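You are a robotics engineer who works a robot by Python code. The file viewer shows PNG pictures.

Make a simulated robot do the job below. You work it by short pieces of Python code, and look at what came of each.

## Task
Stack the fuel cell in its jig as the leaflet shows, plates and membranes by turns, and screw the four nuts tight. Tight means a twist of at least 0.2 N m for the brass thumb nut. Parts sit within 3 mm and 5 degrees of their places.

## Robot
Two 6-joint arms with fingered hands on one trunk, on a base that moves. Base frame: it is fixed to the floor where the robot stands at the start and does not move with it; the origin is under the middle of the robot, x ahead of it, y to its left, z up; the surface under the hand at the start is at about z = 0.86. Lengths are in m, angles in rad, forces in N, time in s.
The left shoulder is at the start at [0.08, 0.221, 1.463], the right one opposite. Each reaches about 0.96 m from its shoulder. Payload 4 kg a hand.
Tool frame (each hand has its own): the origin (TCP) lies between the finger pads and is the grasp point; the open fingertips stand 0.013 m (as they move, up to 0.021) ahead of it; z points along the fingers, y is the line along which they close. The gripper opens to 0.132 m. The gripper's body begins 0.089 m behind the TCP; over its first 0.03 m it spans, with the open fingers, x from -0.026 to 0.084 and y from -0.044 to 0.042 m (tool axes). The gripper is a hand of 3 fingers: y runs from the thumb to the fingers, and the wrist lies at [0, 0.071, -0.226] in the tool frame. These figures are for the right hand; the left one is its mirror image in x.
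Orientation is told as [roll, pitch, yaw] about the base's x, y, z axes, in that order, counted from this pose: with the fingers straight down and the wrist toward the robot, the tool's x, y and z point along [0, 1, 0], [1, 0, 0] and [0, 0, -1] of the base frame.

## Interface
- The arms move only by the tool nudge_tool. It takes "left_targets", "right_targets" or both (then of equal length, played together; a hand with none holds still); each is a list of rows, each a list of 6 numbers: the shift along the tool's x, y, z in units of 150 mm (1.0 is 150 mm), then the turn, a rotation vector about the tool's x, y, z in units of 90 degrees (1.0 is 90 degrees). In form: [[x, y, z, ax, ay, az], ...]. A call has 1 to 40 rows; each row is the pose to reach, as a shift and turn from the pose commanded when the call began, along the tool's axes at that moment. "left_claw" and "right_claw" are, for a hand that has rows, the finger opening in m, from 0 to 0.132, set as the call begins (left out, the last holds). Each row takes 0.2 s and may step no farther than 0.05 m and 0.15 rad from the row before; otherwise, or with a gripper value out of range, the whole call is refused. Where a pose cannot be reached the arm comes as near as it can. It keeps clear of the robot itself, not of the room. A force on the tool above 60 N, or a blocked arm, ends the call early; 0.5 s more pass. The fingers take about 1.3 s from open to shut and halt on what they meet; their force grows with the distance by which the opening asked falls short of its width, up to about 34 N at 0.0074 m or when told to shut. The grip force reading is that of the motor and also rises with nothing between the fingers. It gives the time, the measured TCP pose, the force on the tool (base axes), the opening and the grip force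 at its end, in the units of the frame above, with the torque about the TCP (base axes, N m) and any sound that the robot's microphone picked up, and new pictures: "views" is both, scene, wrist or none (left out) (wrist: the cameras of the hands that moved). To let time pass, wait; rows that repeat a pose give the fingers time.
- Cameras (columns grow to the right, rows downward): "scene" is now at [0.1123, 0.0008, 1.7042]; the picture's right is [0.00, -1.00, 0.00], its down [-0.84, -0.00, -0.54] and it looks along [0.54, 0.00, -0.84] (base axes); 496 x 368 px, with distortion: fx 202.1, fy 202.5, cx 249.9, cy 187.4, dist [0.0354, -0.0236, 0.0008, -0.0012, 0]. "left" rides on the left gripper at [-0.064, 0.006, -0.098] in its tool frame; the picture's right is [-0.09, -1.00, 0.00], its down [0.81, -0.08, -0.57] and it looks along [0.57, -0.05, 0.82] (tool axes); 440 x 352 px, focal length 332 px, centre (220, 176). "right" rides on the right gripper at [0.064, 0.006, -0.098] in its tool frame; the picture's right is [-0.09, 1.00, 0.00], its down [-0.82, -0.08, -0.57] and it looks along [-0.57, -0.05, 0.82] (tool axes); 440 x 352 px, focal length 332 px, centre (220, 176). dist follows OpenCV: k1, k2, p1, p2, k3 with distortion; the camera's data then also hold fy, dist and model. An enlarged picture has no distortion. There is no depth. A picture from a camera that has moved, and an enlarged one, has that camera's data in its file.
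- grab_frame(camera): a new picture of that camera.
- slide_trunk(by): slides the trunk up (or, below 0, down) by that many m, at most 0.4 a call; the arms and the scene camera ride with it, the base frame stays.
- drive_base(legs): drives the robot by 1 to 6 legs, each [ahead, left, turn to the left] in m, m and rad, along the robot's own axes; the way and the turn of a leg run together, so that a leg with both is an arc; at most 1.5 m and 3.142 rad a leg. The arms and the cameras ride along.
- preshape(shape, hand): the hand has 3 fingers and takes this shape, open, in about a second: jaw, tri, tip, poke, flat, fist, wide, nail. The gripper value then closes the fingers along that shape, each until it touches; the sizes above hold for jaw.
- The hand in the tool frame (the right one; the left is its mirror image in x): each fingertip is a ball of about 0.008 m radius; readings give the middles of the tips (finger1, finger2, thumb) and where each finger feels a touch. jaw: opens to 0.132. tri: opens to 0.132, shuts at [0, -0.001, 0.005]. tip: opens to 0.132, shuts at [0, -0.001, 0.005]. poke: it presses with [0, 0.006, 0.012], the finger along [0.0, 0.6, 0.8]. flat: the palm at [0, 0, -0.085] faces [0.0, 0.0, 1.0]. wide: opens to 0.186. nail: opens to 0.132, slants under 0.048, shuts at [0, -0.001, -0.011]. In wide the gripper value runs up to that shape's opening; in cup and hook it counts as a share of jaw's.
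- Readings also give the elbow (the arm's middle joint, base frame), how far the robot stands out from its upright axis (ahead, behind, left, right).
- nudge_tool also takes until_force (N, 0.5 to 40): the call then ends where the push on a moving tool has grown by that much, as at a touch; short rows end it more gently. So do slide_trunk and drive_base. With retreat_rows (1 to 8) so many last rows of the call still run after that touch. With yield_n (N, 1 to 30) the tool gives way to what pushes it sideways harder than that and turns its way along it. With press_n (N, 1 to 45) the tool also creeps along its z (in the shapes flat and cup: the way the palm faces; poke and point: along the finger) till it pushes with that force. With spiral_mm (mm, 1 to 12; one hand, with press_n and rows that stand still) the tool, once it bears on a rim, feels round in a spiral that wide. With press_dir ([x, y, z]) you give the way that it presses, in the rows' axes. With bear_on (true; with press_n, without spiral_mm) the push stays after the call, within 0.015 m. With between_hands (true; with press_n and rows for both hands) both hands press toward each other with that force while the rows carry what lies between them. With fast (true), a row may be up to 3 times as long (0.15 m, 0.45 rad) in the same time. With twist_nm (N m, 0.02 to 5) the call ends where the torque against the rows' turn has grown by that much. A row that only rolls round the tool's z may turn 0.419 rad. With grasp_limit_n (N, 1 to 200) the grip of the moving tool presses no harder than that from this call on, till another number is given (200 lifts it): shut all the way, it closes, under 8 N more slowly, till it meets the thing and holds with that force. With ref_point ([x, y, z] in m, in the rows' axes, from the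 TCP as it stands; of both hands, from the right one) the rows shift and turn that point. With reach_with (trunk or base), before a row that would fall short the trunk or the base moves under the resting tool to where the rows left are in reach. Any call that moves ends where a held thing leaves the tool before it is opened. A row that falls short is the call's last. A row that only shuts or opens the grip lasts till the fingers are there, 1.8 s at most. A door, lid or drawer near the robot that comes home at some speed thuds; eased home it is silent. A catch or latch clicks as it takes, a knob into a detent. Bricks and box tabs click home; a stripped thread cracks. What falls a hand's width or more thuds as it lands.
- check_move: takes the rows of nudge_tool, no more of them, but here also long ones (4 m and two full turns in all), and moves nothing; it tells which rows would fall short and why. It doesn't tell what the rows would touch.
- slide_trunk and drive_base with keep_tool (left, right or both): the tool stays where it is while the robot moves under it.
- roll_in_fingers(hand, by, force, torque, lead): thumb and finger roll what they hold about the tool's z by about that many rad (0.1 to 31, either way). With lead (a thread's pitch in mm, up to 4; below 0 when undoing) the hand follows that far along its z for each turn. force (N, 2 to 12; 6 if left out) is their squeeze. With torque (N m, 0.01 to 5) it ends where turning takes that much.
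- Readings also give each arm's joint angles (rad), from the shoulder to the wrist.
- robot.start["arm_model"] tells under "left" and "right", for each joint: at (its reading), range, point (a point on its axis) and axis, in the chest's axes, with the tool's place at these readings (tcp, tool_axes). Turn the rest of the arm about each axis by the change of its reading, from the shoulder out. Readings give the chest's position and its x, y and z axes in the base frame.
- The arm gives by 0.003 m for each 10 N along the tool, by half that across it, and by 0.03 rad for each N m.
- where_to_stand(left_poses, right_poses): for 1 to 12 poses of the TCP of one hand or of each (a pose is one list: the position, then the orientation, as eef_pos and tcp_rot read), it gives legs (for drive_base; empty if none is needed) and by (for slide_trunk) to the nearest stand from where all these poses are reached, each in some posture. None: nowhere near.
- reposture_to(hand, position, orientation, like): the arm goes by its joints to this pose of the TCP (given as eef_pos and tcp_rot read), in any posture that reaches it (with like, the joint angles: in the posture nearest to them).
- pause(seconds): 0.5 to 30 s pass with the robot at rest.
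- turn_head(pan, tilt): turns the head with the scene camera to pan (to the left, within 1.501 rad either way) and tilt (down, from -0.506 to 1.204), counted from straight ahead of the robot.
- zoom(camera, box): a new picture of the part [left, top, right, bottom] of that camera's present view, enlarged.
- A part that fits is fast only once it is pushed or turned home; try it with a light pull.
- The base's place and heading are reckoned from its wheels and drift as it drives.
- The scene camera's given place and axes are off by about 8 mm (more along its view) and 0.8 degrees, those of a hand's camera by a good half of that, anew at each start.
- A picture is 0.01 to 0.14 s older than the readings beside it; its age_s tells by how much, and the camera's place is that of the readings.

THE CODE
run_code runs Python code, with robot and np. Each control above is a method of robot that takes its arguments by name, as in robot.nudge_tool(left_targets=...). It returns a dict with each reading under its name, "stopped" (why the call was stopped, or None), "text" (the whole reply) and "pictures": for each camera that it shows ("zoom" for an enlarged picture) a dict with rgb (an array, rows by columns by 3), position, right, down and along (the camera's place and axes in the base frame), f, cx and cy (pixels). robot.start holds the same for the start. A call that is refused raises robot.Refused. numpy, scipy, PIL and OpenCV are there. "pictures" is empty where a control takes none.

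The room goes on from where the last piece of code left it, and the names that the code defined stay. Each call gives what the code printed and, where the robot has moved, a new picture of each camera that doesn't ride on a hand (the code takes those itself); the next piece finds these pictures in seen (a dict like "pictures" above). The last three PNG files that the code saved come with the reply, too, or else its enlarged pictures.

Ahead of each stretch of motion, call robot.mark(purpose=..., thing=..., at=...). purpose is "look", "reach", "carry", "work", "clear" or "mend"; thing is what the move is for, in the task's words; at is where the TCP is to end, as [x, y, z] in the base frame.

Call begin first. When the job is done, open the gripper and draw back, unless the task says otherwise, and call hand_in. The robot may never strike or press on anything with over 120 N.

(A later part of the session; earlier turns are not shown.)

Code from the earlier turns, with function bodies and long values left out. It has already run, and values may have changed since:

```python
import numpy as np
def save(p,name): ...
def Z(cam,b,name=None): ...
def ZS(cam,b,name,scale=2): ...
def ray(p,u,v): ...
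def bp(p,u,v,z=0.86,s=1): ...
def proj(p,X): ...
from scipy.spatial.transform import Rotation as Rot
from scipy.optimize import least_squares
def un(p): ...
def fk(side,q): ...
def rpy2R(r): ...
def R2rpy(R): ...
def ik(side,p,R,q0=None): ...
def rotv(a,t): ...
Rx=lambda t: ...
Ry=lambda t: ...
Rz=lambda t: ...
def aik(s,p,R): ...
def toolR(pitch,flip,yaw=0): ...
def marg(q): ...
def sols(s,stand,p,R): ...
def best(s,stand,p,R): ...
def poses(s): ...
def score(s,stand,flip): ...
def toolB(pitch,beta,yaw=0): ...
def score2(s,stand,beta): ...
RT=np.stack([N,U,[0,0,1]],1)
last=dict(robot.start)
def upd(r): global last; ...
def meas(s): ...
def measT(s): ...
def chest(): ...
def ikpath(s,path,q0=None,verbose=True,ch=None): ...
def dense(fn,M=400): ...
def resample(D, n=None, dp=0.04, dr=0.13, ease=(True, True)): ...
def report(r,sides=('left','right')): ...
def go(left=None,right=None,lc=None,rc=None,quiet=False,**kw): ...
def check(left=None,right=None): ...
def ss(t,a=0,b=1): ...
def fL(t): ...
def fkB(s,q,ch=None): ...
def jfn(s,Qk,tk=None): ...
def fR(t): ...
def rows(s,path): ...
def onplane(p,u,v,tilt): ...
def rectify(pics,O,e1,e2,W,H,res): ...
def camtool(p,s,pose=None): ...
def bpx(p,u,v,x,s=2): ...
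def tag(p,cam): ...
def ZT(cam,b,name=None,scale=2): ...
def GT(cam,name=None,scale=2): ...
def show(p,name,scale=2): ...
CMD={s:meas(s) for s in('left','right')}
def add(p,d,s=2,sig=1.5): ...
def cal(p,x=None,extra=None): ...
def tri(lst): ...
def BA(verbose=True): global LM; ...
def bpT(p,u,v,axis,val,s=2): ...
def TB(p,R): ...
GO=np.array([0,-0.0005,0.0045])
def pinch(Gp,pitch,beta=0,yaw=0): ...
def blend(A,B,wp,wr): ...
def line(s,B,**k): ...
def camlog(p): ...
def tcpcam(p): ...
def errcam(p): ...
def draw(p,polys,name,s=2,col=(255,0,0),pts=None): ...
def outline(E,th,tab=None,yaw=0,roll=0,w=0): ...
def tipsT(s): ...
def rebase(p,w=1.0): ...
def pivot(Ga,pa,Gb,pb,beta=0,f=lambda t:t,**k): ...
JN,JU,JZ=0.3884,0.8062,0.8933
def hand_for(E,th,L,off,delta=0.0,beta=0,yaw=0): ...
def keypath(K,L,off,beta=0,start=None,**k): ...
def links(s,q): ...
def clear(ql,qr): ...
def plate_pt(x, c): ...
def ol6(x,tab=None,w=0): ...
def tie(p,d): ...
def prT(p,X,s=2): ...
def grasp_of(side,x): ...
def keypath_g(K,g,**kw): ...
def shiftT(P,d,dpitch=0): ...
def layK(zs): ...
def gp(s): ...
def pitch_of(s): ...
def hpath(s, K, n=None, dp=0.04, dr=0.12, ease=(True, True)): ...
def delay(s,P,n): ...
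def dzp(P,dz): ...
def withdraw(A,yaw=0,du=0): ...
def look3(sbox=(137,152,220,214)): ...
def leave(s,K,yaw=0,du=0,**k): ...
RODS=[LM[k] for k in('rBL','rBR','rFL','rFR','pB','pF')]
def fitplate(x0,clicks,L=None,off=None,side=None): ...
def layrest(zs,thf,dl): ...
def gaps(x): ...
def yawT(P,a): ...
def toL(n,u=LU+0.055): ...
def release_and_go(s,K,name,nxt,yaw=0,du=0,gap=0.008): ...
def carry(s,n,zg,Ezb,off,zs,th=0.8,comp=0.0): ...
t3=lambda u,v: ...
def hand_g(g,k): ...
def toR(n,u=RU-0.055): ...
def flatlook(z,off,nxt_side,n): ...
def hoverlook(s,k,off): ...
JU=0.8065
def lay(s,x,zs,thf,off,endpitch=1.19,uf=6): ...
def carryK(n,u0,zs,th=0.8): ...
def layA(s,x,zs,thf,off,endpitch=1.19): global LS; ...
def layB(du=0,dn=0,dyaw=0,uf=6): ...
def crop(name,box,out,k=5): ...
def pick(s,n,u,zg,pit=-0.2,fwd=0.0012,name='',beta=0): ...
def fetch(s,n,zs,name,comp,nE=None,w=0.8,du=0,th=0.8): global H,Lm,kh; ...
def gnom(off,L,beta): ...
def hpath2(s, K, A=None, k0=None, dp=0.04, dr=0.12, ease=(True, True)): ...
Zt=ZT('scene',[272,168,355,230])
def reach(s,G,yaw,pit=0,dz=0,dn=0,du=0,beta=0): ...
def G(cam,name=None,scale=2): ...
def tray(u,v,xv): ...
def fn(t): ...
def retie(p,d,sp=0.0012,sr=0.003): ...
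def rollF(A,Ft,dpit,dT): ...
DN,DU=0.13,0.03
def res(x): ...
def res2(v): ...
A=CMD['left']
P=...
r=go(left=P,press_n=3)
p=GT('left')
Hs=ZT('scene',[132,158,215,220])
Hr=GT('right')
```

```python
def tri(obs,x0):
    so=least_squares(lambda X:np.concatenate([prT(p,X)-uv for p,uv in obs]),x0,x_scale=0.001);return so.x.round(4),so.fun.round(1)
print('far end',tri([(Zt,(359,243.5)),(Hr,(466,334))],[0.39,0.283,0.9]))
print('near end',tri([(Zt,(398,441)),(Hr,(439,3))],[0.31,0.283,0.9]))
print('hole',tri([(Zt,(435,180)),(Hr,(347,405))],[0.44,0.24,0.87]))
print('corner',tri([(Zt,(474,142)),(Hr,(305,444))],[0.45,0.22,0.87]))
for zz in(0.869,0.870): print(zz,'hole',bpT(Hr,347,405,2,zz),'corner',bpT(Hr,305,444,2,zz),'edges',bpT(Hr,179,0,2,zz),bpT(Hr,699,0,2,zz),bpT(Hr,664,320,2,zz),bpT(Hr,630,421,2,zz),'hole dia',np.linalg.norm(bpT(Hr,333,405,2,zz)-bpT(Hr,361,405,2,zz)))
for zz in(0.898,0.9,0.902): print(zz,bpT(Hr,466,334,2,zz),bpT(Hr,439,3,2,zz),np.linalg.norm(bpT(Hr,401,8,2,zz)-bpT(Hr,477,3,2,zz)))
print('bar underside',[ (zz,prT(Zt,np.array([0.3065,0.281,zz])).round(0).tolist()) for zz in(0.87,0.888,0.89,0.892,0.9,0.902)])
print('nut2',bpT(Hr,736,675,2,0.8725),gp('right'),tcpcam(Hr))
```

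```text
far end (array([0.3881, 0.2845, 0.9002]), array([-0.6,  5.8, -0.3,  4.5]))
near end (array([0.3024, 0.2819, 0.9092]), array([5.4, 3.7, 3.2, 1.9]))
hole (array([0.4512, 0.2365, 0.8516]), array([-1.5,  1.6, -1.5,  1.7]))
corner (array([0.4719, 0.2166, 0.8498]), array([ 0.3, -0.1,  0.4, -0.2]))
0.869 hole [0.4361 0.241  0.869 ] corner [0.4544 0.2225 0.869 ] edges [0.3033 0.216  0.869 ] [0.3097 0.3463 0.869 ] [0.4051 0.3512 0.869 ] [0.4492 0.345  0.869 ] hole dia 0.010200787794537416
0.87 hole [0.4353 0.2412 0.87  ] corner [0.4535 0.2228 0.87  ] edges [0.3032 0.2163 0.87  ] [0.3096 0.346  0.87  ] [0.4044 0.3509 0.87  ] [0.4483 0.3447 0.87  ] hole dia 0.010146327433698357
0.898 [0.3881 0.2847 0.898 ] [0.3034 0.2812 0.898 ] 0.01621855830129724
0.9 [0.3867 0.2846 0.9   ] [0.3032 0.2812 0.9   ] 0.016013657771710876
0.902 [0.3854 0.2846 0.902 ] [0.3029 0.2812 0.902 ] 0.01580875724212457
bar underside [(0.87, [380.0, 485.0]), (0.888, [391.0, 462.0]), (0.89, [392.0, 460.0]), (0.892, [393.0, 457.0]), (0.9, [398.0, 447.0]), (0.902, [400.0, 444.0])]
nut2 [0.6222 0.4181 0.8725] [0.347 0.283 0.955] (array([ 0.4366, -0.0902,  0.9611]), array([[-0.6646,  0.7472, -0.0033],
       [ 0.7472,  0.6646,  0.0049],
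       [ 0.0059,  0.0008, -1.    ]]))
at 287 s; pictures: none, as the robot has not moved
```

```python
rebase(Hr,0.8)
HG=np.array([0.3440,0.2828,0.8965]);HY=-1.525;HP=0.03
k0=[*gp('left'),0,0,-0.45]
PL=hpath2('left',[[0.363,0.766,0.965,0,0,-0.45],[0.35,0.80,1.005,0,0,-0.4],[0.30,0.93,1.04,0,0,-0.15],[0.25,1.06,1.05,0,0,0.1]],k0=k0)
PR=line('right',pinch(HG,HP,0,HY),n=9) 
print(len(PL),len(PR));ikpath('left',PL);ikpath('right',PR)
PR2=[CMD['right']]*(len(PL)-len(PR))+PR
r=check(left=PL,right=PR2)
if 'short' not in r['text']:
    robot.mark(purpose='reach',thing='top end plate',at=list(PR[-1][0]))
    go(left=PL,right=PR2)
    Hr=GT('right');errcam(Hr);show(Hr,'z1.png')
    Hs=ZT('scene',[132,158,215,220]);draw(Hs,[outline([JN+0.065,JU,0.9268],np.pi/2,None)],'z0.png')
```

```text
11 9
left rows 11 min margins [1.06 1.38 9.   0.55 2.42 0.27 0.35] max step [0.08 0.03 0.   0.06 0.01 0.08 0.02] end [ 0.81  0.4   0.    1.92  0.45 -1.72  2.63]
right rows 9 min margins [1.72 1.43 9.   0.87 2.09 0.02 1.2 ] max step [0.   0.01 0.   0.01 0.01 0.02 0.02] end [-0.14  0.28  0.    1.61 -0.71 -1.88 -1.69]
every row is in reach
left fingertips at the last pose, as now bent (base frame): [[0.983, 0.493, 1.047], [0.965, 0.477, 1.047], [0.992, 0.467, 1.048]]
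right fingertips at the last pose, as now bent (base frame): [[0.451, -0.06, 0.896], [0.467, -0.078, 0.896], [0.416, -0.107, 0.895]]
left T [0.2517 1.0635 1.0505] err mm [ 2.2  3.5 -4. ] rot [-0.     0.001 -0.005] gap 0.0088 grip 0.1 F [0.1 0.2 0. ] q [ 0.82  0.39  0.    1.92  0.45 -1.74  2.62]
right T [0.3438 0.2834 0.8997] err mm [-0.2  0.2 -1.3] rot [-0.005 -0.001  0.001] gap 0.0407 grip 0.1 F [-0.2 -0.2 -1.4] q [-0.14  0.27  0.    1.62 -0.71 -1.88 -1.7 ]
clock: 289.3 | left joints allow a turn about the tool's z of: [0.698, -0.349] | right joints allow a turn about the tool's z of: [0.175, -1.396]
right cam-derived err mm [-1.   1.4 -1.3] [-0.0065  0.0008 -0.0007]
at 289 s; pictures: scene, z1.png, z0.png
```

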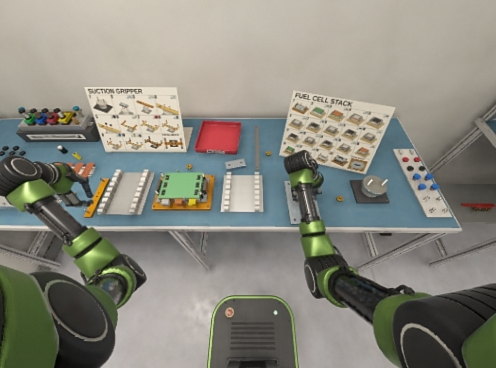

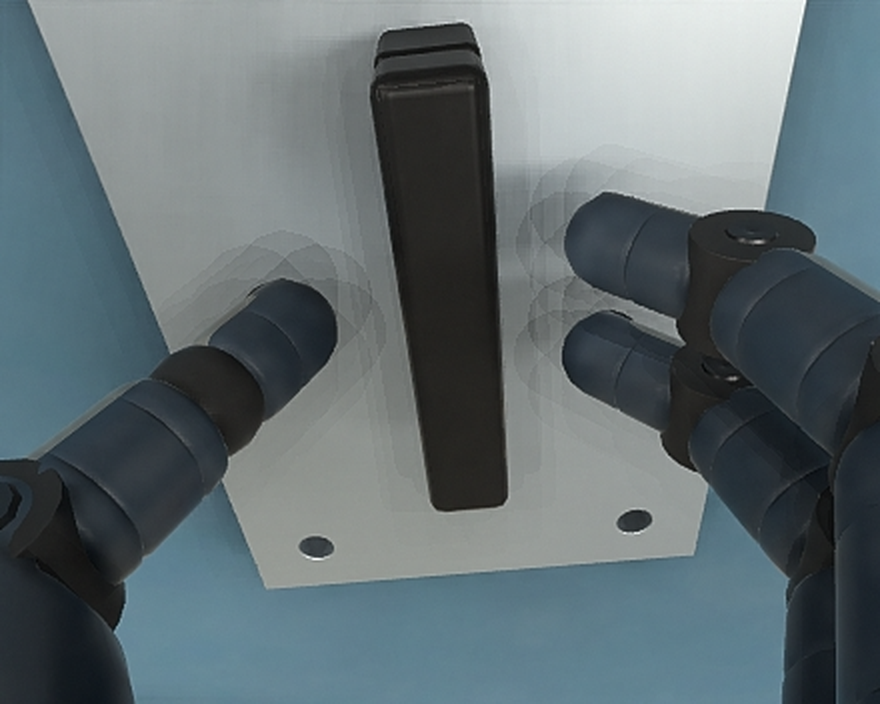

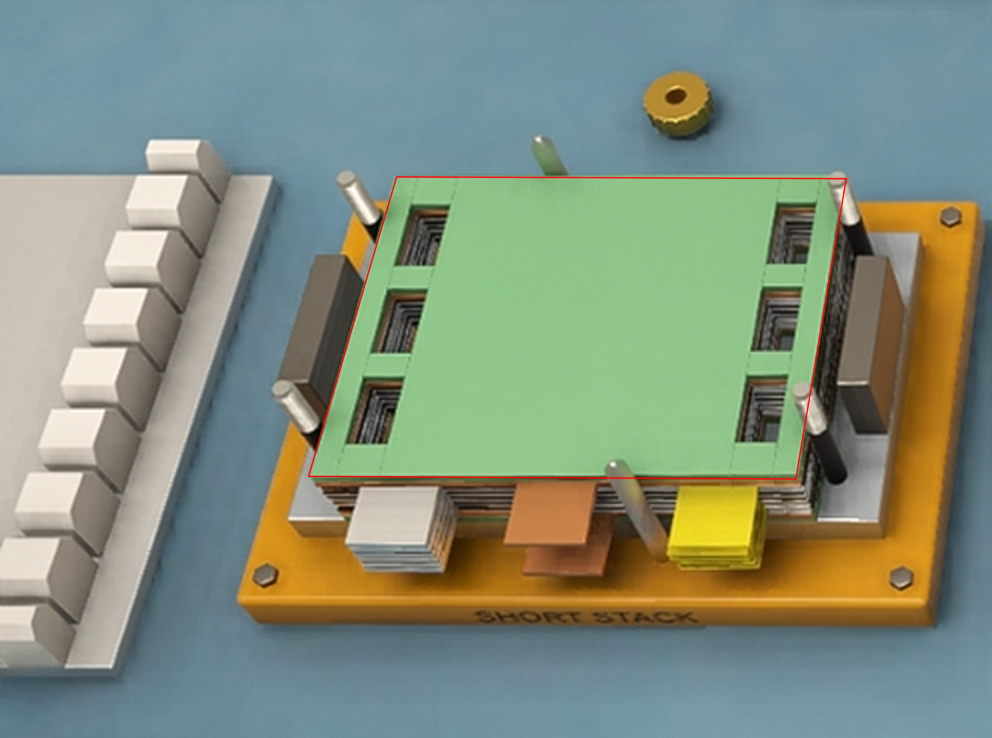

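```python
Hr0=Hr
for zz in(0.869,0.870,0.871):
    h1,h2,c1,c2=[bpT(Hr,*uv,2,zz) for uv in[(317,547),(634,521),(268,589),(694,554)]]
    print(zz,h1,h2,c1,c2,'hole dist',np.linalg.norm(h1-h2),'width',np.linalg.norm(c1-c2),bpT(Hr,28,0,2,zz),bpT(Hr,805,0,2,zz))
print('foot',bpT(Hr,425,25,2,0.87))
for zz in(0.9,0.902,0.904,0.906): print(zz,bpT(Hr,429,80,2,zz),bpT(Hr,470,508,2,zz))
print(gp('right'),RT.T@(tcpcam(Hr)[0]+tcpcam(Hr)[1]@GO),last['right_fingertips'])
```

```text
0.869 [0.4359 0.2423 0.869 ] [0.4319 0.3338 0.869 ] [0.4543 0.2244 0.869 ] [0.4482 0.3537 0.869 ] hole dist 0.09150111965268348 width 0.12940843532702218 [0.2931 0.2165 0.869 ] [0.2999 0.3472 0.869 ]
0.87 [0.4347 0.2427 0.87  ] [0.4307 0.3334 0.87  ] [0.4529 0.2249 0.87  ] [0.4469 0.3531 0.87  ] hole dist 0.09077344210480812 width 0.12837929368098996 [0.293 0.217 0.87 ] [0.2997 0.3466 0.87  ]
0.871 [0.4334 0.243  0.871 ] [0.4295 0.3329 0.871 ] [0.4516 0.2254 0.871 ] [0.4456 0.3526 0.871 ] hole dist 0.0900457645569328 width 0.1273501520349577 [0.2929 0.2175 0.871 ] [0.2996 0.3461 0.871 ]
foot [0.3002 0.2821 0.87  ]
0.9 [0.3022 0.2823 0.9   ] [0.3877 0.2859 0.9   ]
0.902 [0.3017 0.2823 0.902 ] [0.3854 0.2859 0.902 ]
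0.904 [0.3013 0.2823 0.904 ] [0.3831 0.2858 0.904 ]
0.906 [0.3008 0.2823 0.906 ] [0.3809 0.2857 0.906 ]
[0.344  0.2828 0.8965] [0.343  0.2842 0.8952] [[0.0115, 0.0279, 0.0058], [-0.0118, 0.0286, 0.0043], [-0.0001, -0.0288, 0.004]]
at 289 s; pictures: none, as the robot has not moved
```

```python
HG=np.array([0.3428,0.2826,0.8988])
robot.mark(purpose='carry',thing='top end plate',at=list(RT@np.array([JN,JU,0.97])))
r=go(right=[pinch(HG,HP,0,HY)],rc=0.0);print(last['right_fingertips'])
k0=[*HG,HP,0,HY]
P=hpath2('right',[[0.3428,0.283,0.914,HP,0,-1.52],[0.34,0.297,0.95,HP,0,-1.36],[0.32,0.40,1.0,HP,0,-0.93],[0.28,0.60,1.025,HP,0,-0.33],[JN-DN,JU-DU,1.02,HP,0,0]],k0=k0,dp=0.03,dr=0.09)
Q=ikpath('right',P);print(min(clear(last['left_joint angles'],q) for q in Q));r=check(right=P)
if 'short' not in r['text'] and last['right_finger_gap']>0.008:
    go(right=P,left=[CMD['left']],lc=0.04);print(last['right_fingertips'],last['right_moment'])
    Hr=GT('right');show(Hr,'z1.png');Hl=GT('left');show(Hl,'z2.png')
```

```text
right T [0.3426 0.2835 0.9015] err mm [-0.2  0.6 -1.8] rot [-0.005  0.001  0.001] gap 0.0239 grip 0.1 F [ 0.1 -0.3 -0.2] q [-0.14  0.27  0.    1.63 -0.71 -1.89 -1.7 ]
clock: 290.1 | right joints allow a turn about the tool's z of: [0.175, -1.396]
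[[0.0113, 0.0188, 0.0049], [-0.0118, 0.0191, 0.0054], [0.0008, -0.0208, 0.0045]]
right rows 22 min margins [0.88 1.44 9.   0.67 2.14 0.09 0.69] max step [0.06 0.05 0.   0.09 0.01 0.04 0.08] end [-0.99  0.69  0.    1.31 -0.55 -1.58 -2.27]
0.22257649869455984
every row is in reach
right fingertips at the last pose, as now bent (base frame): [[0.748, 0.294, 1.019], [0.766, 0.309, 1.019], [0.778, 0.276, 1.019]]
left T [0.2519 1.0634 1.0504] err mm [ 2.4  3.5 -4.1] rot [-0.     0.001 -0.005] gap 0.0402 grip 0.1 F [-0.5  1.1  0.4] q [ 0.82  0.39  0.    1.93  0.45 -1.74  2.62]
right T [0.2575 0.7765 1.0241] err mm [-0.5 -0.  -0.4] rot [-0.008  0.003 -0.005] gap 0.0002 grip 33.8 F [-0.6  0.  -0.1] q [-1.    0.69  0.    1.32 -0.55 -1.61 -2.28]
clock: 295.2 | left joints allow a turn about the tool's z of: [0.698, -0.349] | right joints allow a turn about the tool's z of: [0.873, -0.698]
[[0.012, -0.0043, 0.0021], [-0.0123, -0.0038, 0.0024], [0.0005, 0.0022, -0.001]] [-0.02, 0.03, 0.01]
at 295 s; pictures: scene, z1.png, z2.png
```

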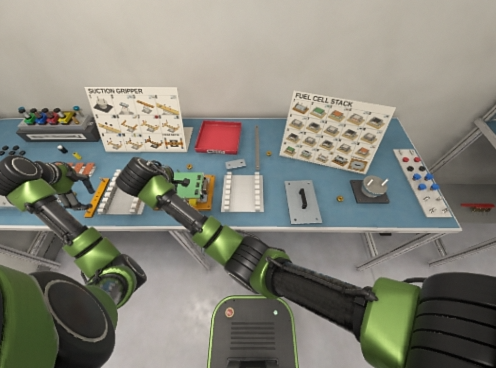

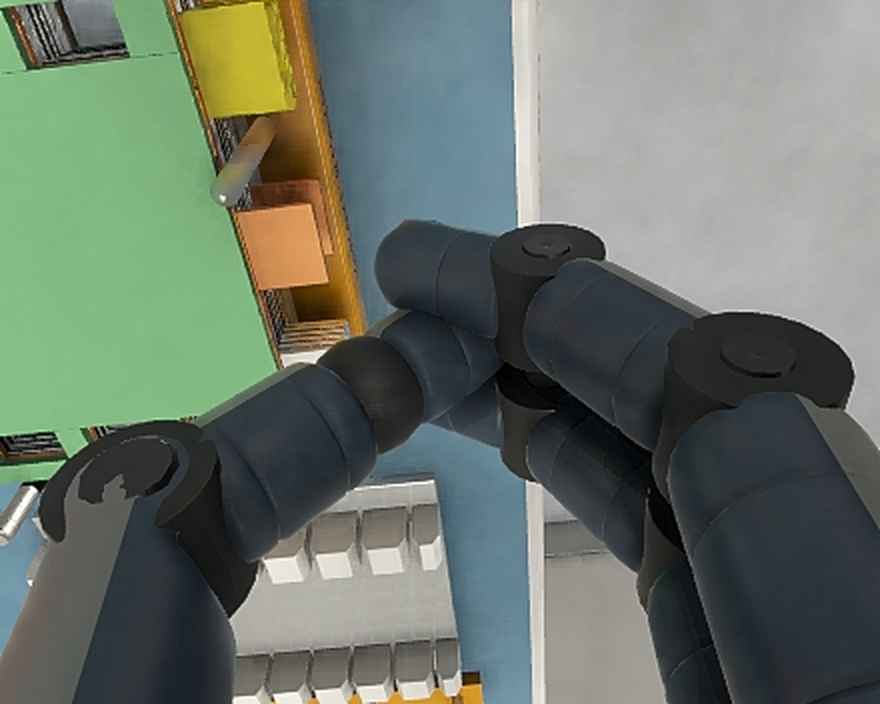

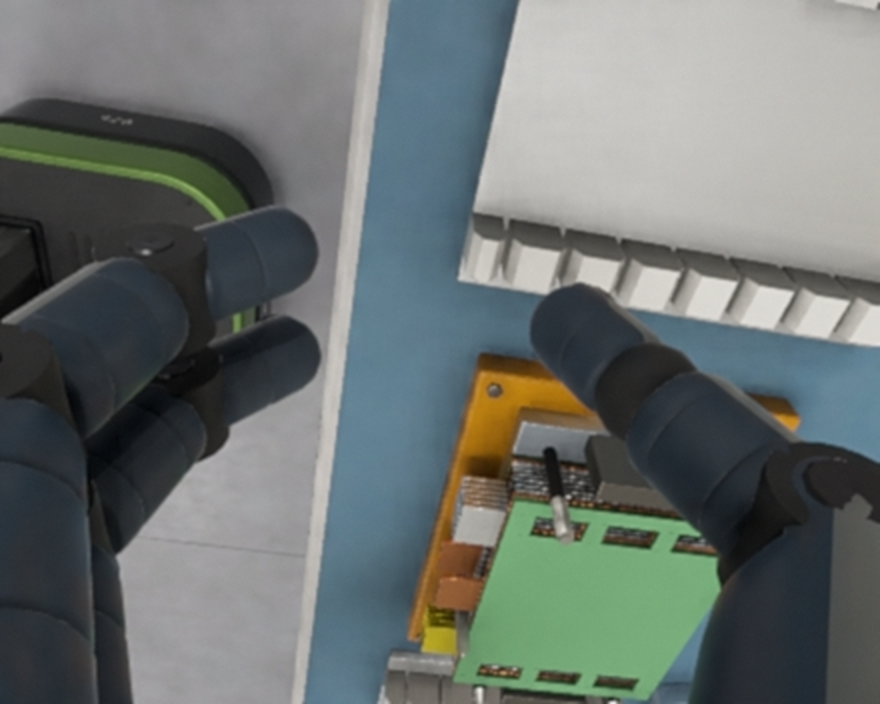

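```python
Zt2=ZT('scene',[272,168,355,230]);show(Zt2,'z0.png')
print([prT(Zt2,bpT(Zt,*uv,2,0.871)).round(1).tolist() for uv in [(203.5,187),(435,180),(535,605),(150,155),(474,142),(598,650)]])
```

```text
[[207.3, 187.3], [438.6, 180.5], [538.9, 605.3], [153.8, 155.2], [477.5, 142.6], [601.9, 650.3]]
at 295 s; pictures: z0.png
```

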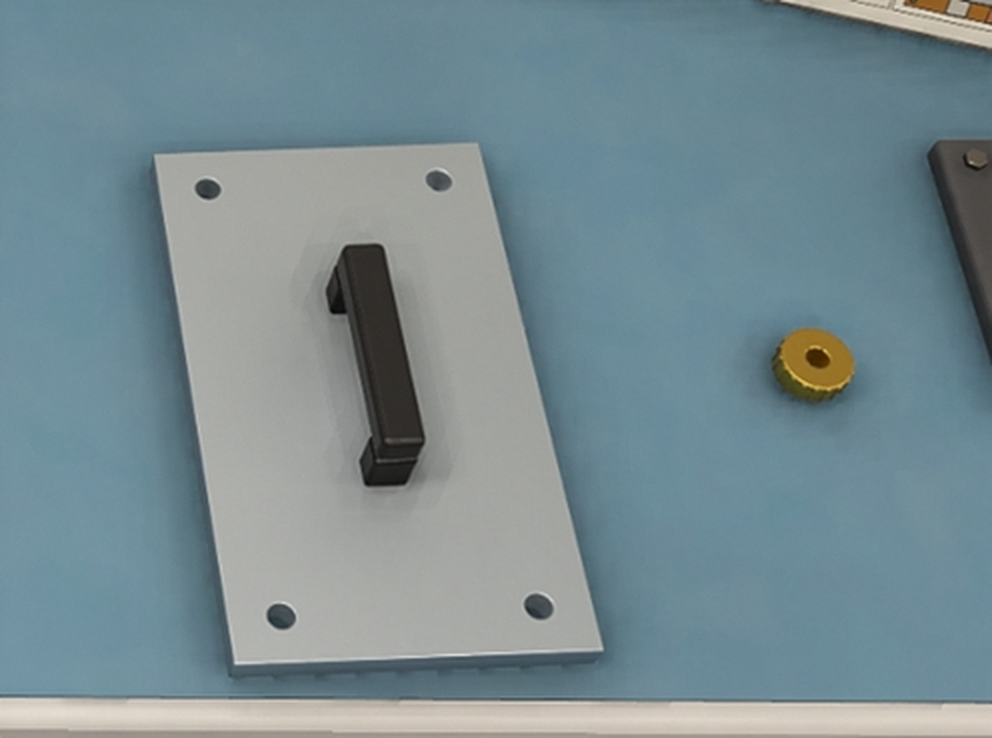

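```python
robot.mark(purpose='mend',thing='top end plate',at=list(RT@HG))
P=hpath2('right',[[0.285,0.60,1.01,HP,0,-0.33],[0.325,0.40,0.985,HP,0,-0.95],[0.3415,0.297,0.947,HP,0,-1.40],[0.3428,0.283,0.918,HP,0,-1.52],[*HG,HP,0,HY]],k0=[*gp('right'),HP,0,0],dp=0.04,dr=0.12)
Q=ikpath('right',P);r=check(right=P)
if 'short' not in r['text']:
    go(right=P,rc=0.034)
    Hr=GT('right');errcam(Hr);show(Hr,'z1.png')
```

```text
right rows 17 min margins [0.9  1.43 9.   0.71 2.14 0.08 0.7 ] max step [0.07 0.06 0.   0.1  0.02 0.04 0.1 ] end [-0.13  0.28  0.    1.61 -0.71 -1.88 -1.7 ]
every row is in reach
right fingertips at the last pose, as now bent (base frame): [[0.426, -0.081, 0.9], [0.442, -0.099, 0.9], [0.438, -0.086, 0.903]]
right T [0.3427 0.2843 0.9031] err mm [-0.1  1.3 -0.2] rot [-0.     0.005  0.   ] gap 0.0336 grip 0.0 F [-0.  -0.2 -0.7] q [-0.14  0.27  0.    1.63 -0.7  -1.89 -1.71]
clock: 299.1 | right joints allow a turn about the tool's z of: [0.175, -1.396]
right cam-derived err mm [-1.   1.7 -1.9] [0.0024 0.0039 0.0016]
at 299 s; pictures: scene, z1.png
```

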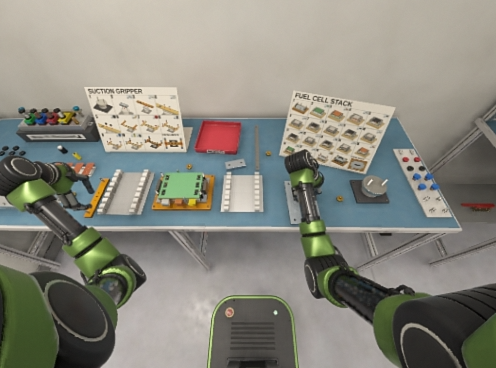

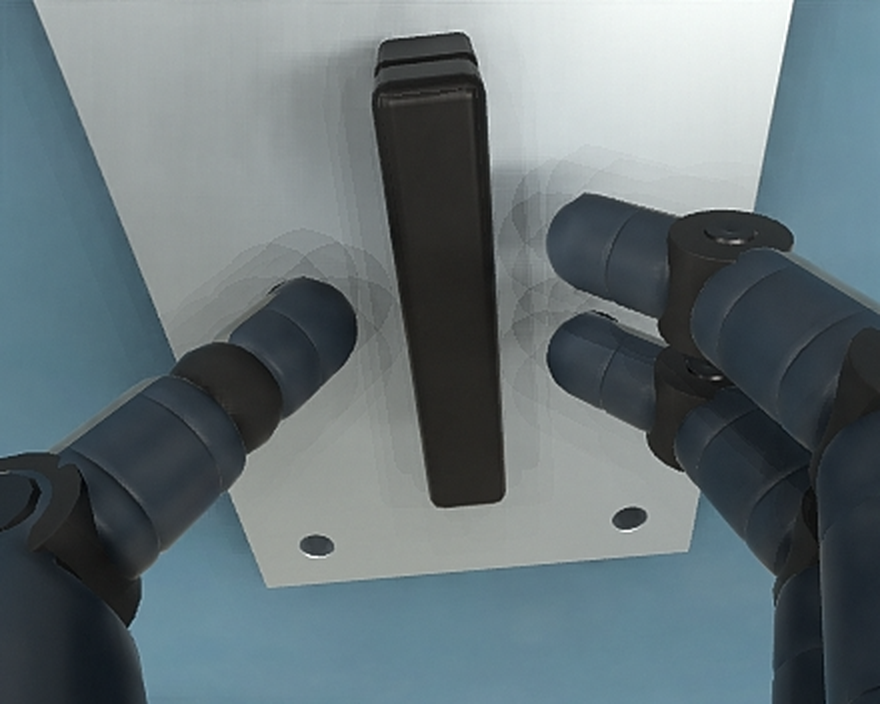

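```python
robot.mark(purpose='carry',thing='top end plate',at=list(RT@np.array([JN,JU,0.97])))
r=go(right=[CMD['right']],rc=0.0);print(last['right_fingertips'])
ok=last['right_grip_force']>25 and last['right_finger_gap']>0.009
if ok:
    P=hpath2('right',[[0.3428,0.283,0.914,HP,0,-1.52],[0.34,0.297,0.95,HP,0,-1.36],[0.32,0.40,1.0,HP,0,-0.93],[0.28,0.60,1.025,HP,0,-0.33],[JN-DN,JU-DU,1.02,HP,0,0]],k0=[*HG,HP,0,HY],dp=0.03,dr=0.09)
    go(right=P);print(last['right_fingertips'],last['right_moment'])
Hr=GT('right');show(Hr,'z1.png');Hl=GT('left');show(Hl,'z2.png')
```

```text
right T [0.3417 0.2842 0.9018] err mm [-1.1  1.2 -1.5] rot [0.002 0.005 0.002] gap 0.0136 grip 34.1 F [-0.6  0.8  0.3] q [-0.14  0.27  0.    1.64 -0.7  -1.89 -1.71]
clock: 300.8 | left_mean force: [-0.02, -0.05, -0.08] | right_mean force: [0.48, 0.66, 0.09] | right_touch: [[0.0119, 0.0076, 0.005], [-0.0119, 0.0077, 0.0045], [-0.0002, -0.0084, 0.0027]] | right joints allow a turn about the tool's z of: [0.175, -1.396]
[[0.0121, 0.0129, 0.0056], [-0.0117, 0.0133, 0.005], [0.0005, -0.013, 0.002]]
right T [0.2584 0.7784 1.0238] err mm [ 0.4  1.9 -0.7] rot [-0.001  0.001 -0.   ] gap 0.0131 grip 34.1 F [ 0.1 -1.  -8.9] q [-1.    0.68  0.    1.33 -0.55 -1.6  -2.28]
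clock: 305.8 | right_touch: [[0.0116, 0.0082, 0.0044], [-0.0122, 0.0079, 0.0037], [0.0001, -0.0083, 0.0032]] | right joints allow a turn about the tool's z of: [0.873, -0.698]
[[0.0121, 0.0129, 0.0056], [-0.0117, 0.0133, 0.005], [0.0005, -0.013, 0.002]] [0.01, 0.05, -0.01]
at 306 s; pictures: scene, z1.png, z2.png
```

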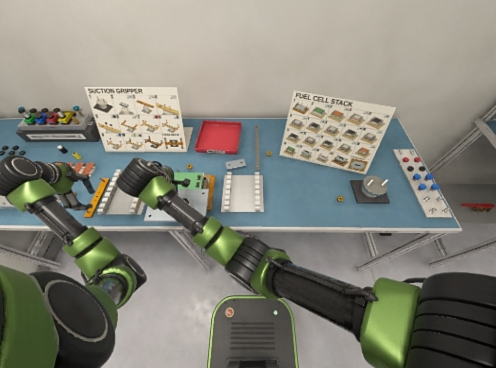

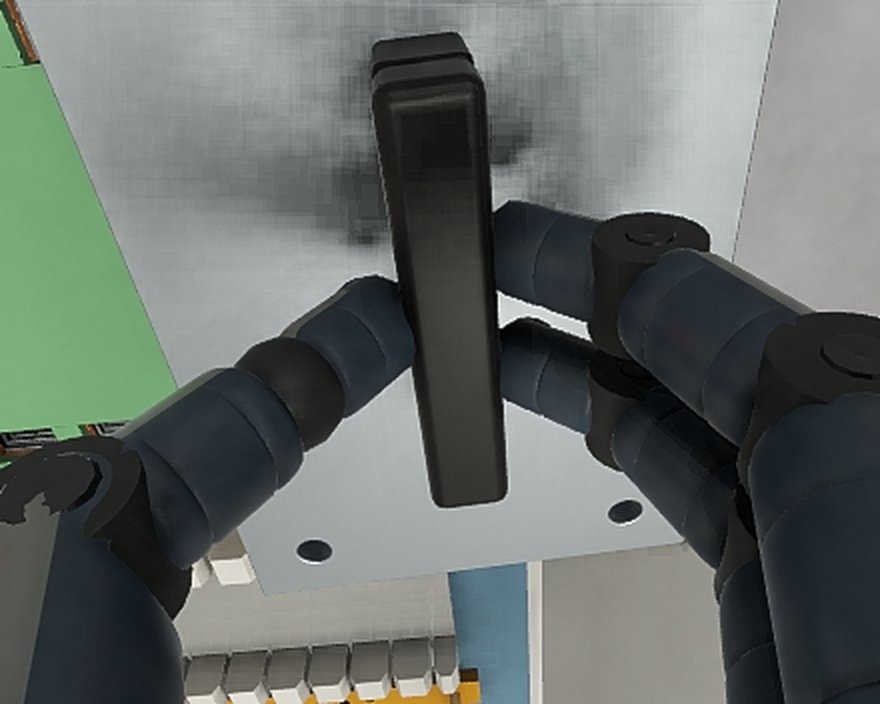

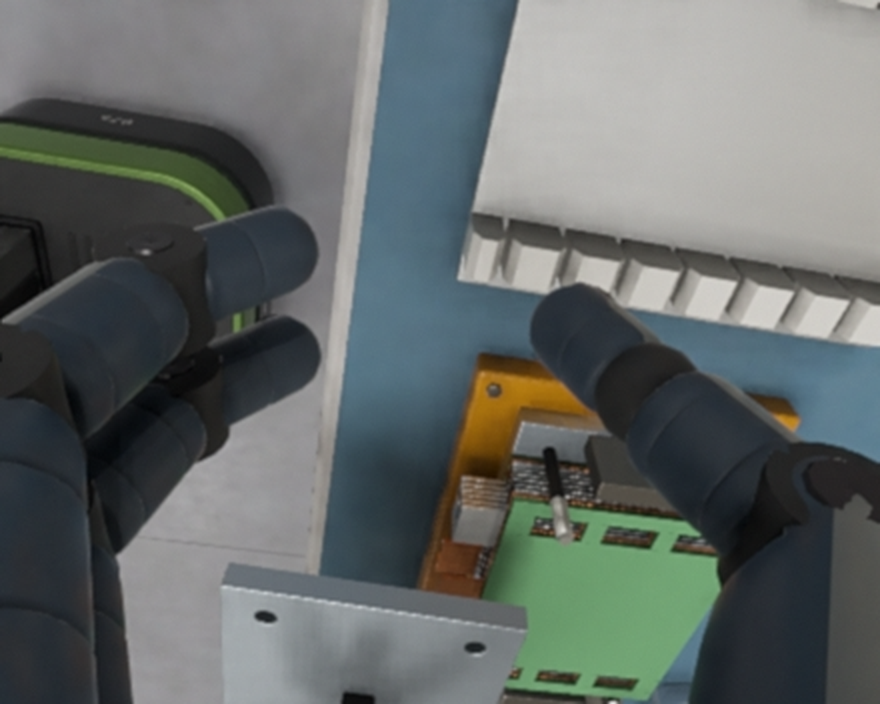

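```python
print(np.arctan2(RT[1,0],RT[0,0]),last['robot x, y, heading'])
Spre=GT('scene');Zr_pre=ZT('scene',[205,140,288,202])
pre={s_:meas(s_) for s_ in('left','right')};cmd_pre=dict(CMD);b0=np.array(last['robot x, y, heading'])
r=upd(robot.drive_base(legs=[[DN,DU,0]]));print(r['stopped'],last['robot x, y, heading'],last['chest position'],last['right_ft_force'],last['right_finger_gap'])
b1=np.array(last['robot x, y, heading']);Rd=Rz(b1[2]-b0[2])
for s_ in('left','right'):
    p_,R_=cmd_pre[s_];CMD[s_]=(np.r_[b1[:2],0]+Rd@(p_-np.r_[b0[:2],0]),Rd@R_)
    print(s_,gp(s_),(RT.T@(meas(s_)[0]-CMD[s_][0])*1000).round(1))
H=look3((120,165,203,227))
draw(H['s'],[],'z0.png',pts=RODS);draw(H['l'],[],'z1.png',pts=RODS);show(H['r'],'z2.png')
```

```text
-0.8884730941832782 [0.2523, 0.4753, -0.88]
None [0.3589, 0.3989, -0.886] [0.3634, 0.3952, 1.4085] [-0.4, 0.6, -8.6] 0.013
left [0.3799 1.0918 1.05  ] [-0.7  0.4 -1.7]
right [0.3866 0.8082 1.02  ] [ 1.  -0.1 -0.7]
left cam-derived err mm [ 0.2  0.5 -1. ] [-0.0034  0.0004  0.0018]
right cam-derived err mm [-0.6 -0.5 -1.9] [-0.001  -0.0025  0.0064]
at 308 s; pictures: scene, z0.png, z1.png, z2.png
```

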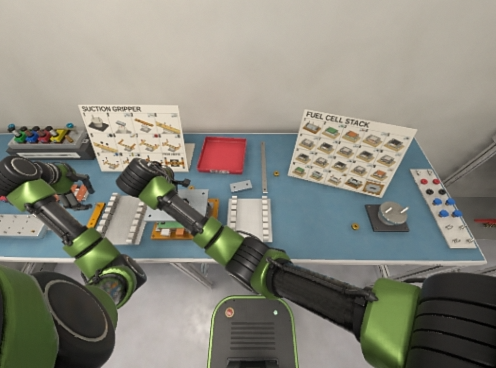

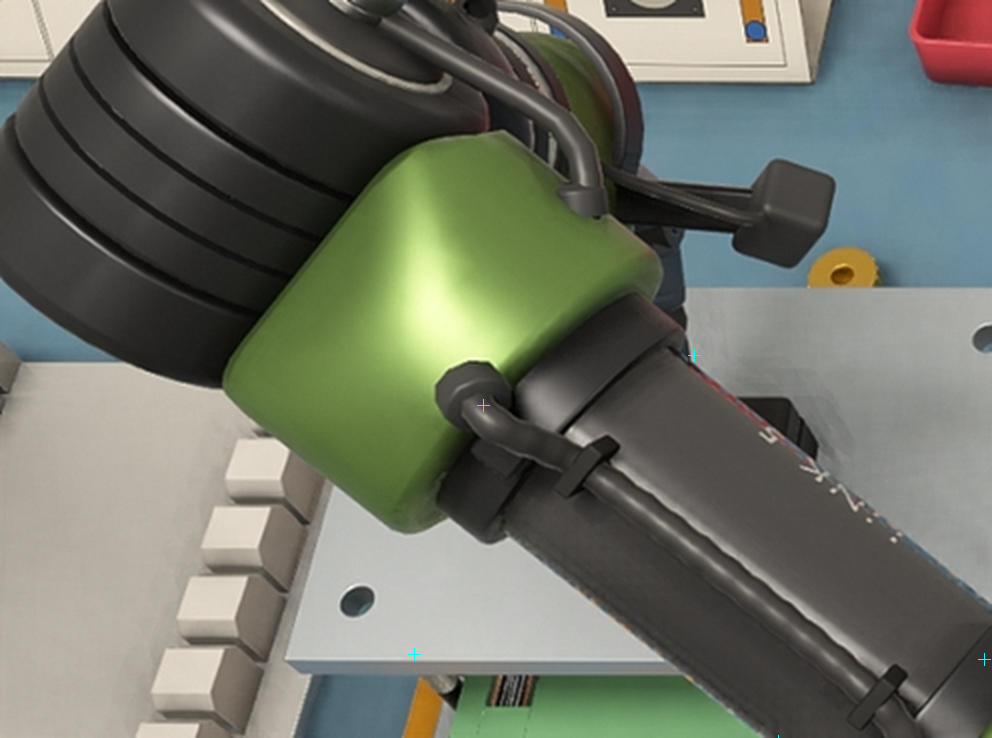

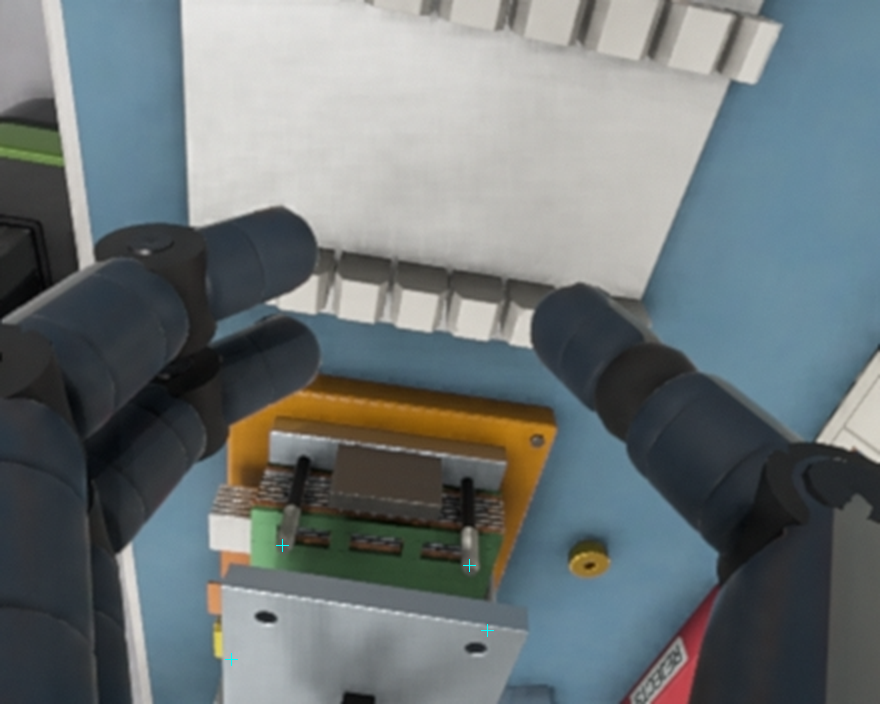

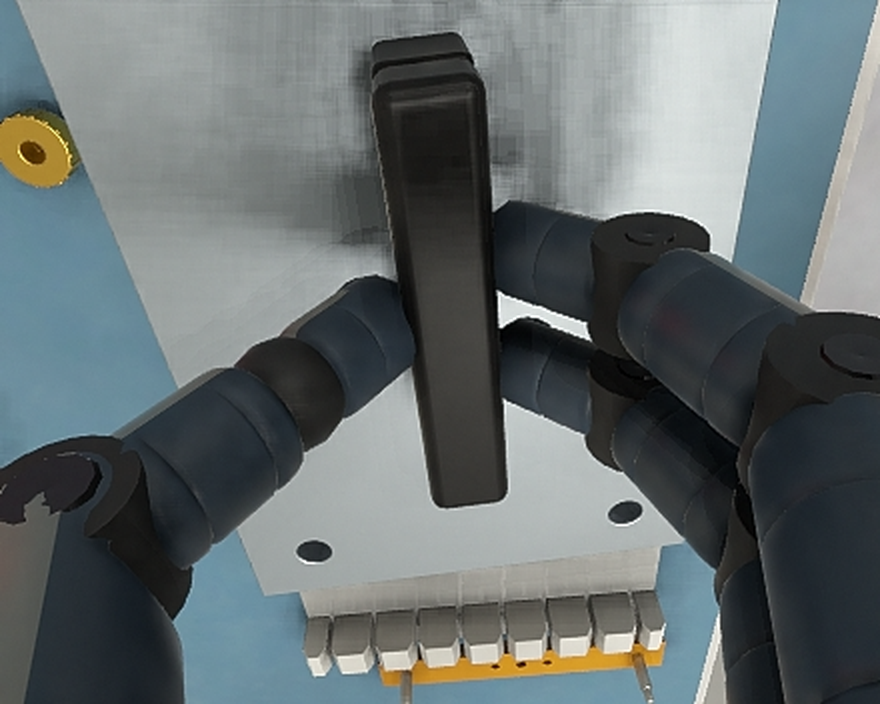

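```python
Hs_pre=Hs
Za=ZT('scene',[140,184,223,246]);show(Za,'z0.png')
Zl=ZT('left',[100,200,290,352]);show(Zl,'z1.png')
Zr=ZT('right',[115,170,355,352]);show(Zr,'z2.png')
```

```text
at 308 s; pictures: z0.png, z1.png, z2.png
```

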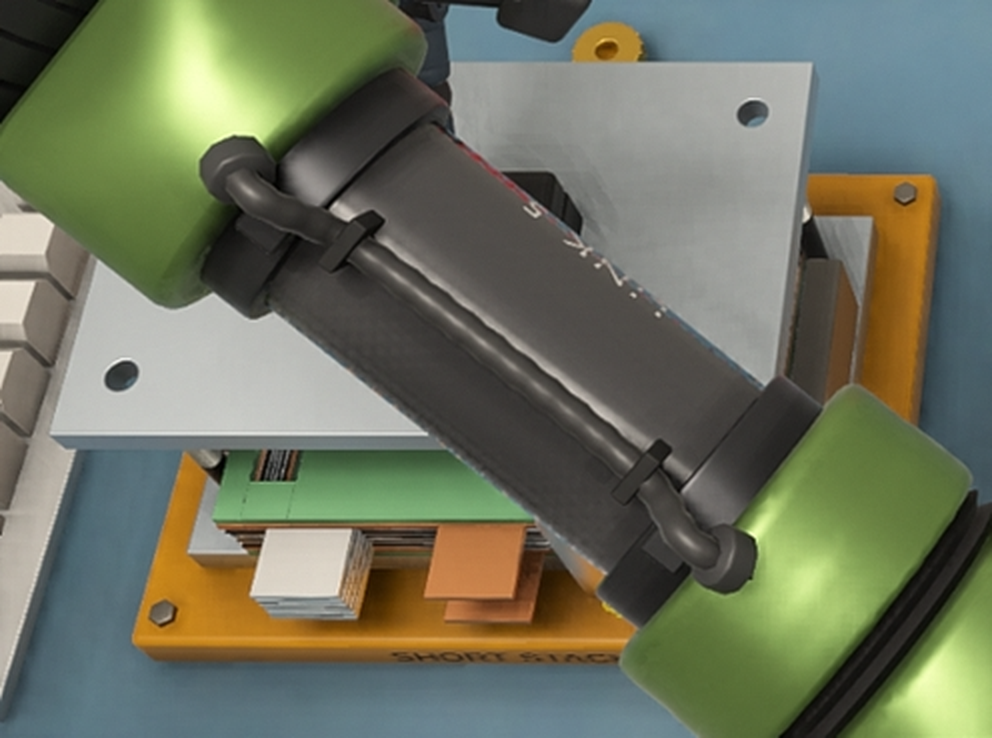

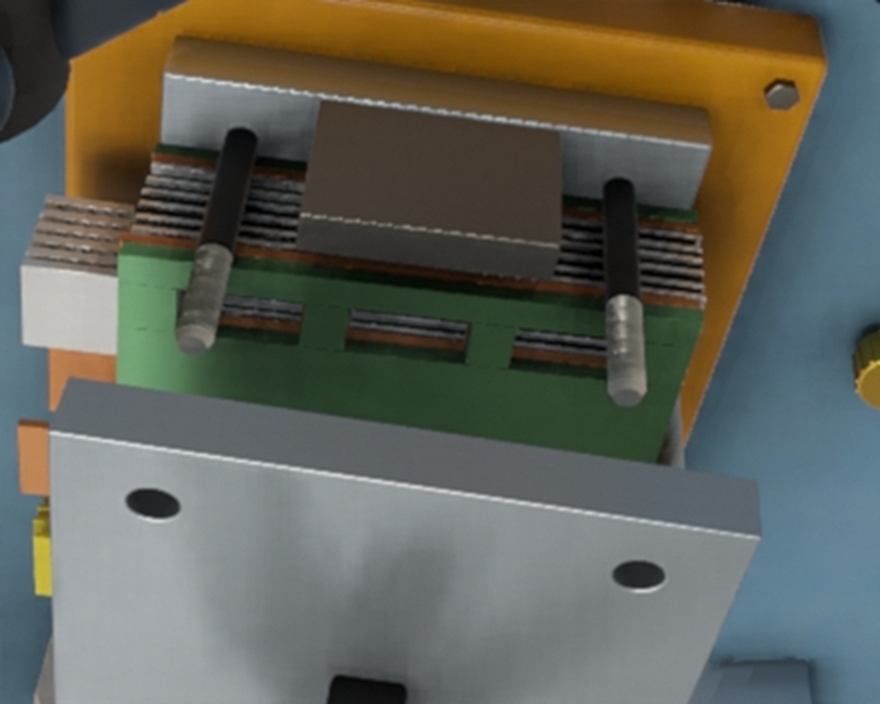

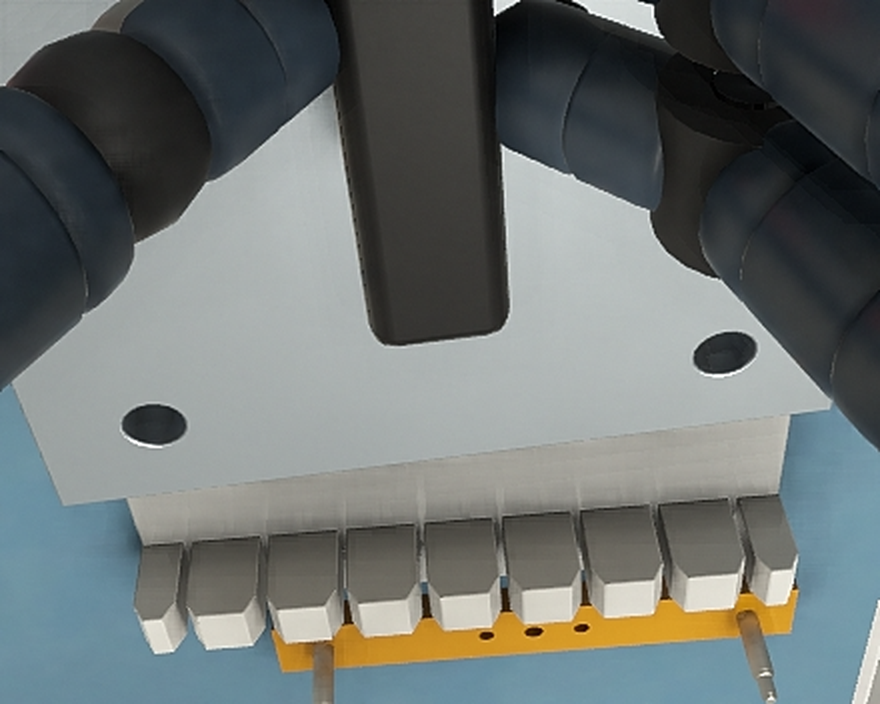

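```python
Hs_pre.pop('off',None);tie(Hs_pre,dict(rBR=(838,178.5),rFR=(803,390),rBL=(346,178),rFL=(282,388)))
JL=dict(LM)
for k,uv,zz in[('sFL',(265,576),0.884),('sBR',(950,216),0.884),('sFR',(901,578),0.884),('eFL',(288,519),0.8933),('eBR',(920,234),0.8933),('eFR',(881,523),0.8933),('gFL',(309,475),0.9268),('t1',(345,546),0.9206),('t2',(427,546),0.9206),('c1',(505,544),0.9228),('c2',(585,544),0.9228)]:
    JL[k]=bpT(Hs_pre,*uv,2,zz);print(k,JL[k].round(4))
JL['eBL']=np.array([JL['eBR'][0],JL['eFL'][1],0.8933]);JL['sBL']=np.array([JL['sBR'][0],JL['sFL'][1],0.884])
JC=np.array([JN,JU,0])
def jig(X,j): return JC+Rz(j[2])@(np.asarray(X)-JC)+[j[0],j[1],0]
def campert(p,v):
    q=dict(p);q.pop('off',None);q['position']=np.array(p['position'])+RT@v[:3];Rn=Rot.from_rotvec(RT@v[3:]).as_matrix()@np.stack([p['right'],p['down'],p['along']],1);q['right'],q['down'],q['along']=Rn.T;return q
def tp_pt(x,k,dm):
    sn=1 if 'B' in k[1:] else -1;su=1 if 'L' in k[1:] else -1
    c={'h':[0.045*sn,0.09*su,0],'c':[dm[0]*sn,dm[1]*su,0],'b':[dm[0]*sn,dm[1]*su,-dm[2]]}[k[0]]
    return x[:3]+Rot.from_rotvec(x[3:6]).as_matrix()@np.array(c)
def bundle(cams,x0,j0=(0,0,0),jsig=(0.006,0.006,0.01),dm0=(0.064,0.107,0.012),dsig=0.001):
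    def fr(v):
        j=v[:3];x=v[3:9];dm=v[9:12];o=[(j-j0)/np.array(jsig),(dm-dm0)/dsig,(x-x0)/np.array([.02,.02,.02,.2,.2,.2])]
        for i,(p,sg,px,jo,po) in enumerate(cams):
            cv=v[12+6*i:18+6*i];q=campert(p,cv);o.append(cv/np.array([sg[0]]*3+[sg[1]]*3))
        for i,(p,sg,px,jo,po) in enumerate(cams):
            q=campert(p,v[12+6*i:18+6*i])
            o+=[(prT(q,jig(JL[k],j))-uv)/px for k,uv in jo.items()]+[(prT(q,tp_pt(x,k,dm))-uv)/px for k,uv in po.items()]
        return np.concatenate(o)
    so=least_squares(fr,np.r_[j0,x0,dm0,np.zeros(6*len(cams))],x_scale=0.001,loss='soft_l1');v=so.x
    print('jig',v[:3].round(4),'plate',v[3:9].round(4),'dims',v[9:12].round(4));i0=12+6*len(cams)
    for i,(p,sg,px,jo,po) in enumerate(cams):
        n_=2*(len(jo)+len(po));print(p['cam'],v[12+6*i:18+6*i].round(4),dict(zip(list(jo)+list(po),(so.fun[i0:i0+n_]*px).reshape(-1,2).round(1).tolist())));i0+=n_
    for k in('BL','BR','FL','FR'): print(k,'hole-rod mm',((tp_pt(v[3:9],'h'+k,v[9:12])-jig(JL['r'+k],v[:3]))*1000).round(1))
    return v
cams=[(Za,(0.0007,0.001),1.2,dict(sFL=(162,612),sBR=(905,193),eFL=(189,552),eBR=(873,217),gFL=(213,519),t1=(251,594),t2=(340,595),c1=(425,596),c2=(517,598)),dict(hBR=(752,113),cBR=(811,63),hFL=(121,375),cFL=(51,435),bFL=(68,449))),
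 (Zl,(0.0015,0.004),1.5,dict(rFL=(194,342),rBL=(627,396),eFL=(165,71),eBL=(710,144),sBL=(782,96)),dict(hFL=(153,504),hBL=(639,576),cFL=(51,430),cBL=(760,538),bFL=(69,379),bBL=(757,481))),
 (Zr,(0.0015,0.004),1.5,{},dict(hBL=(154,425),hFL=(725,354),cBL=(63,505),cFL=(831,408)))]
vb=bundle(cams,np.array([JN,JU,0.992,0,0,0]))
```

```text
scene landmark offsets [[0.4, 0.5], [1.2, 0.2], [0.7, 0.5], [0.4, 0.8]]
sFL [0.3064 0.9194 0.884 ]
sBR [0.4671 0.6907 0.884 ]
sFR [0.3071 0.6905 0.884 ]
eFL [0.3246 0.9121 0.8933]
eBR [0.4517 0.6991 0.8933]
eFR [0.3243 0.6981 0.8933]
gFL [0.3238 0.8913 0.9268]
t1 [0.2993 0.8749 0.9206]
t2 [0.2994 0.8466 0.9206]
c1 [0.2992 0.8189 0.9228]
c2 [0.2994 0.7913 0.9228]
jig [ 0.0012 -0.0002 -0.0004] plate [ 0.3892  0.8088  0.9932 -0.0084 -0.0482  0.0016] dims [0.0635 0.1066 0.0115]
scene [-0.0002 -0.0001  0.0006  0.0003  0.0001  0.0002] {'sFL': [1.6, 2.3], 'sBR': [-0.5, -0.4], 'eFL': [-0.3, -0.6], 'eBR': [-0.1, 0.3], 'gFL': [-1.4, -2.9], 't1': [-0.1, 3.5], 't2': [0.5, 2.7], 'c1': [0.8, 0.6], 'c2': [-3.7, -1.2], 'hBR': [1.6, -0.2], 'cBR': [0.9, -0.9], 'hFL': [0.2, 1.1], 'cFL': [-0.9, -0.6], 'bFL': [-0.2, -0.9]}
left [-0.0002 -0.0007 -0.0031 -0.0027  0.0006 -0.0012] {'rFL': [2.3, -0.2], 'rBL': [5.4, -6.2], 'eFL': [-1.1, 1.0], 'eBL': [0.6, 1.0], 'sBL': [-4.4, 8.0], 'hFL': [-0.4, -1.2], 'hBL': [0.7, -1.5], 'cFL': [-1.9, 1.8], 'cBL': [0.3, 0.2], 'bFL': [0.2, -1.8], 'bBL': [-0.7, 0.7]}
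right [ 0.0015  0.0011  0.0003  0.0002 -0.0018 -0.0017] {'hBL': [0.2, 1.2], 'hFL': [0.5, 0.4], 'cBL': [-0.3, -0.8], 'cFL': [-0.6, -0.5]}
BL hole-rod mm [-1.   2.7 42.5]
BR hole-rod mm [-0.5  2.6 42.8]
FL hole-rod mm [-0.9  3.  37.9]
FR hole-rod mm [-0.1  2.4 38.7]
at 308 s; pictures: none, as the robot has not moved
```

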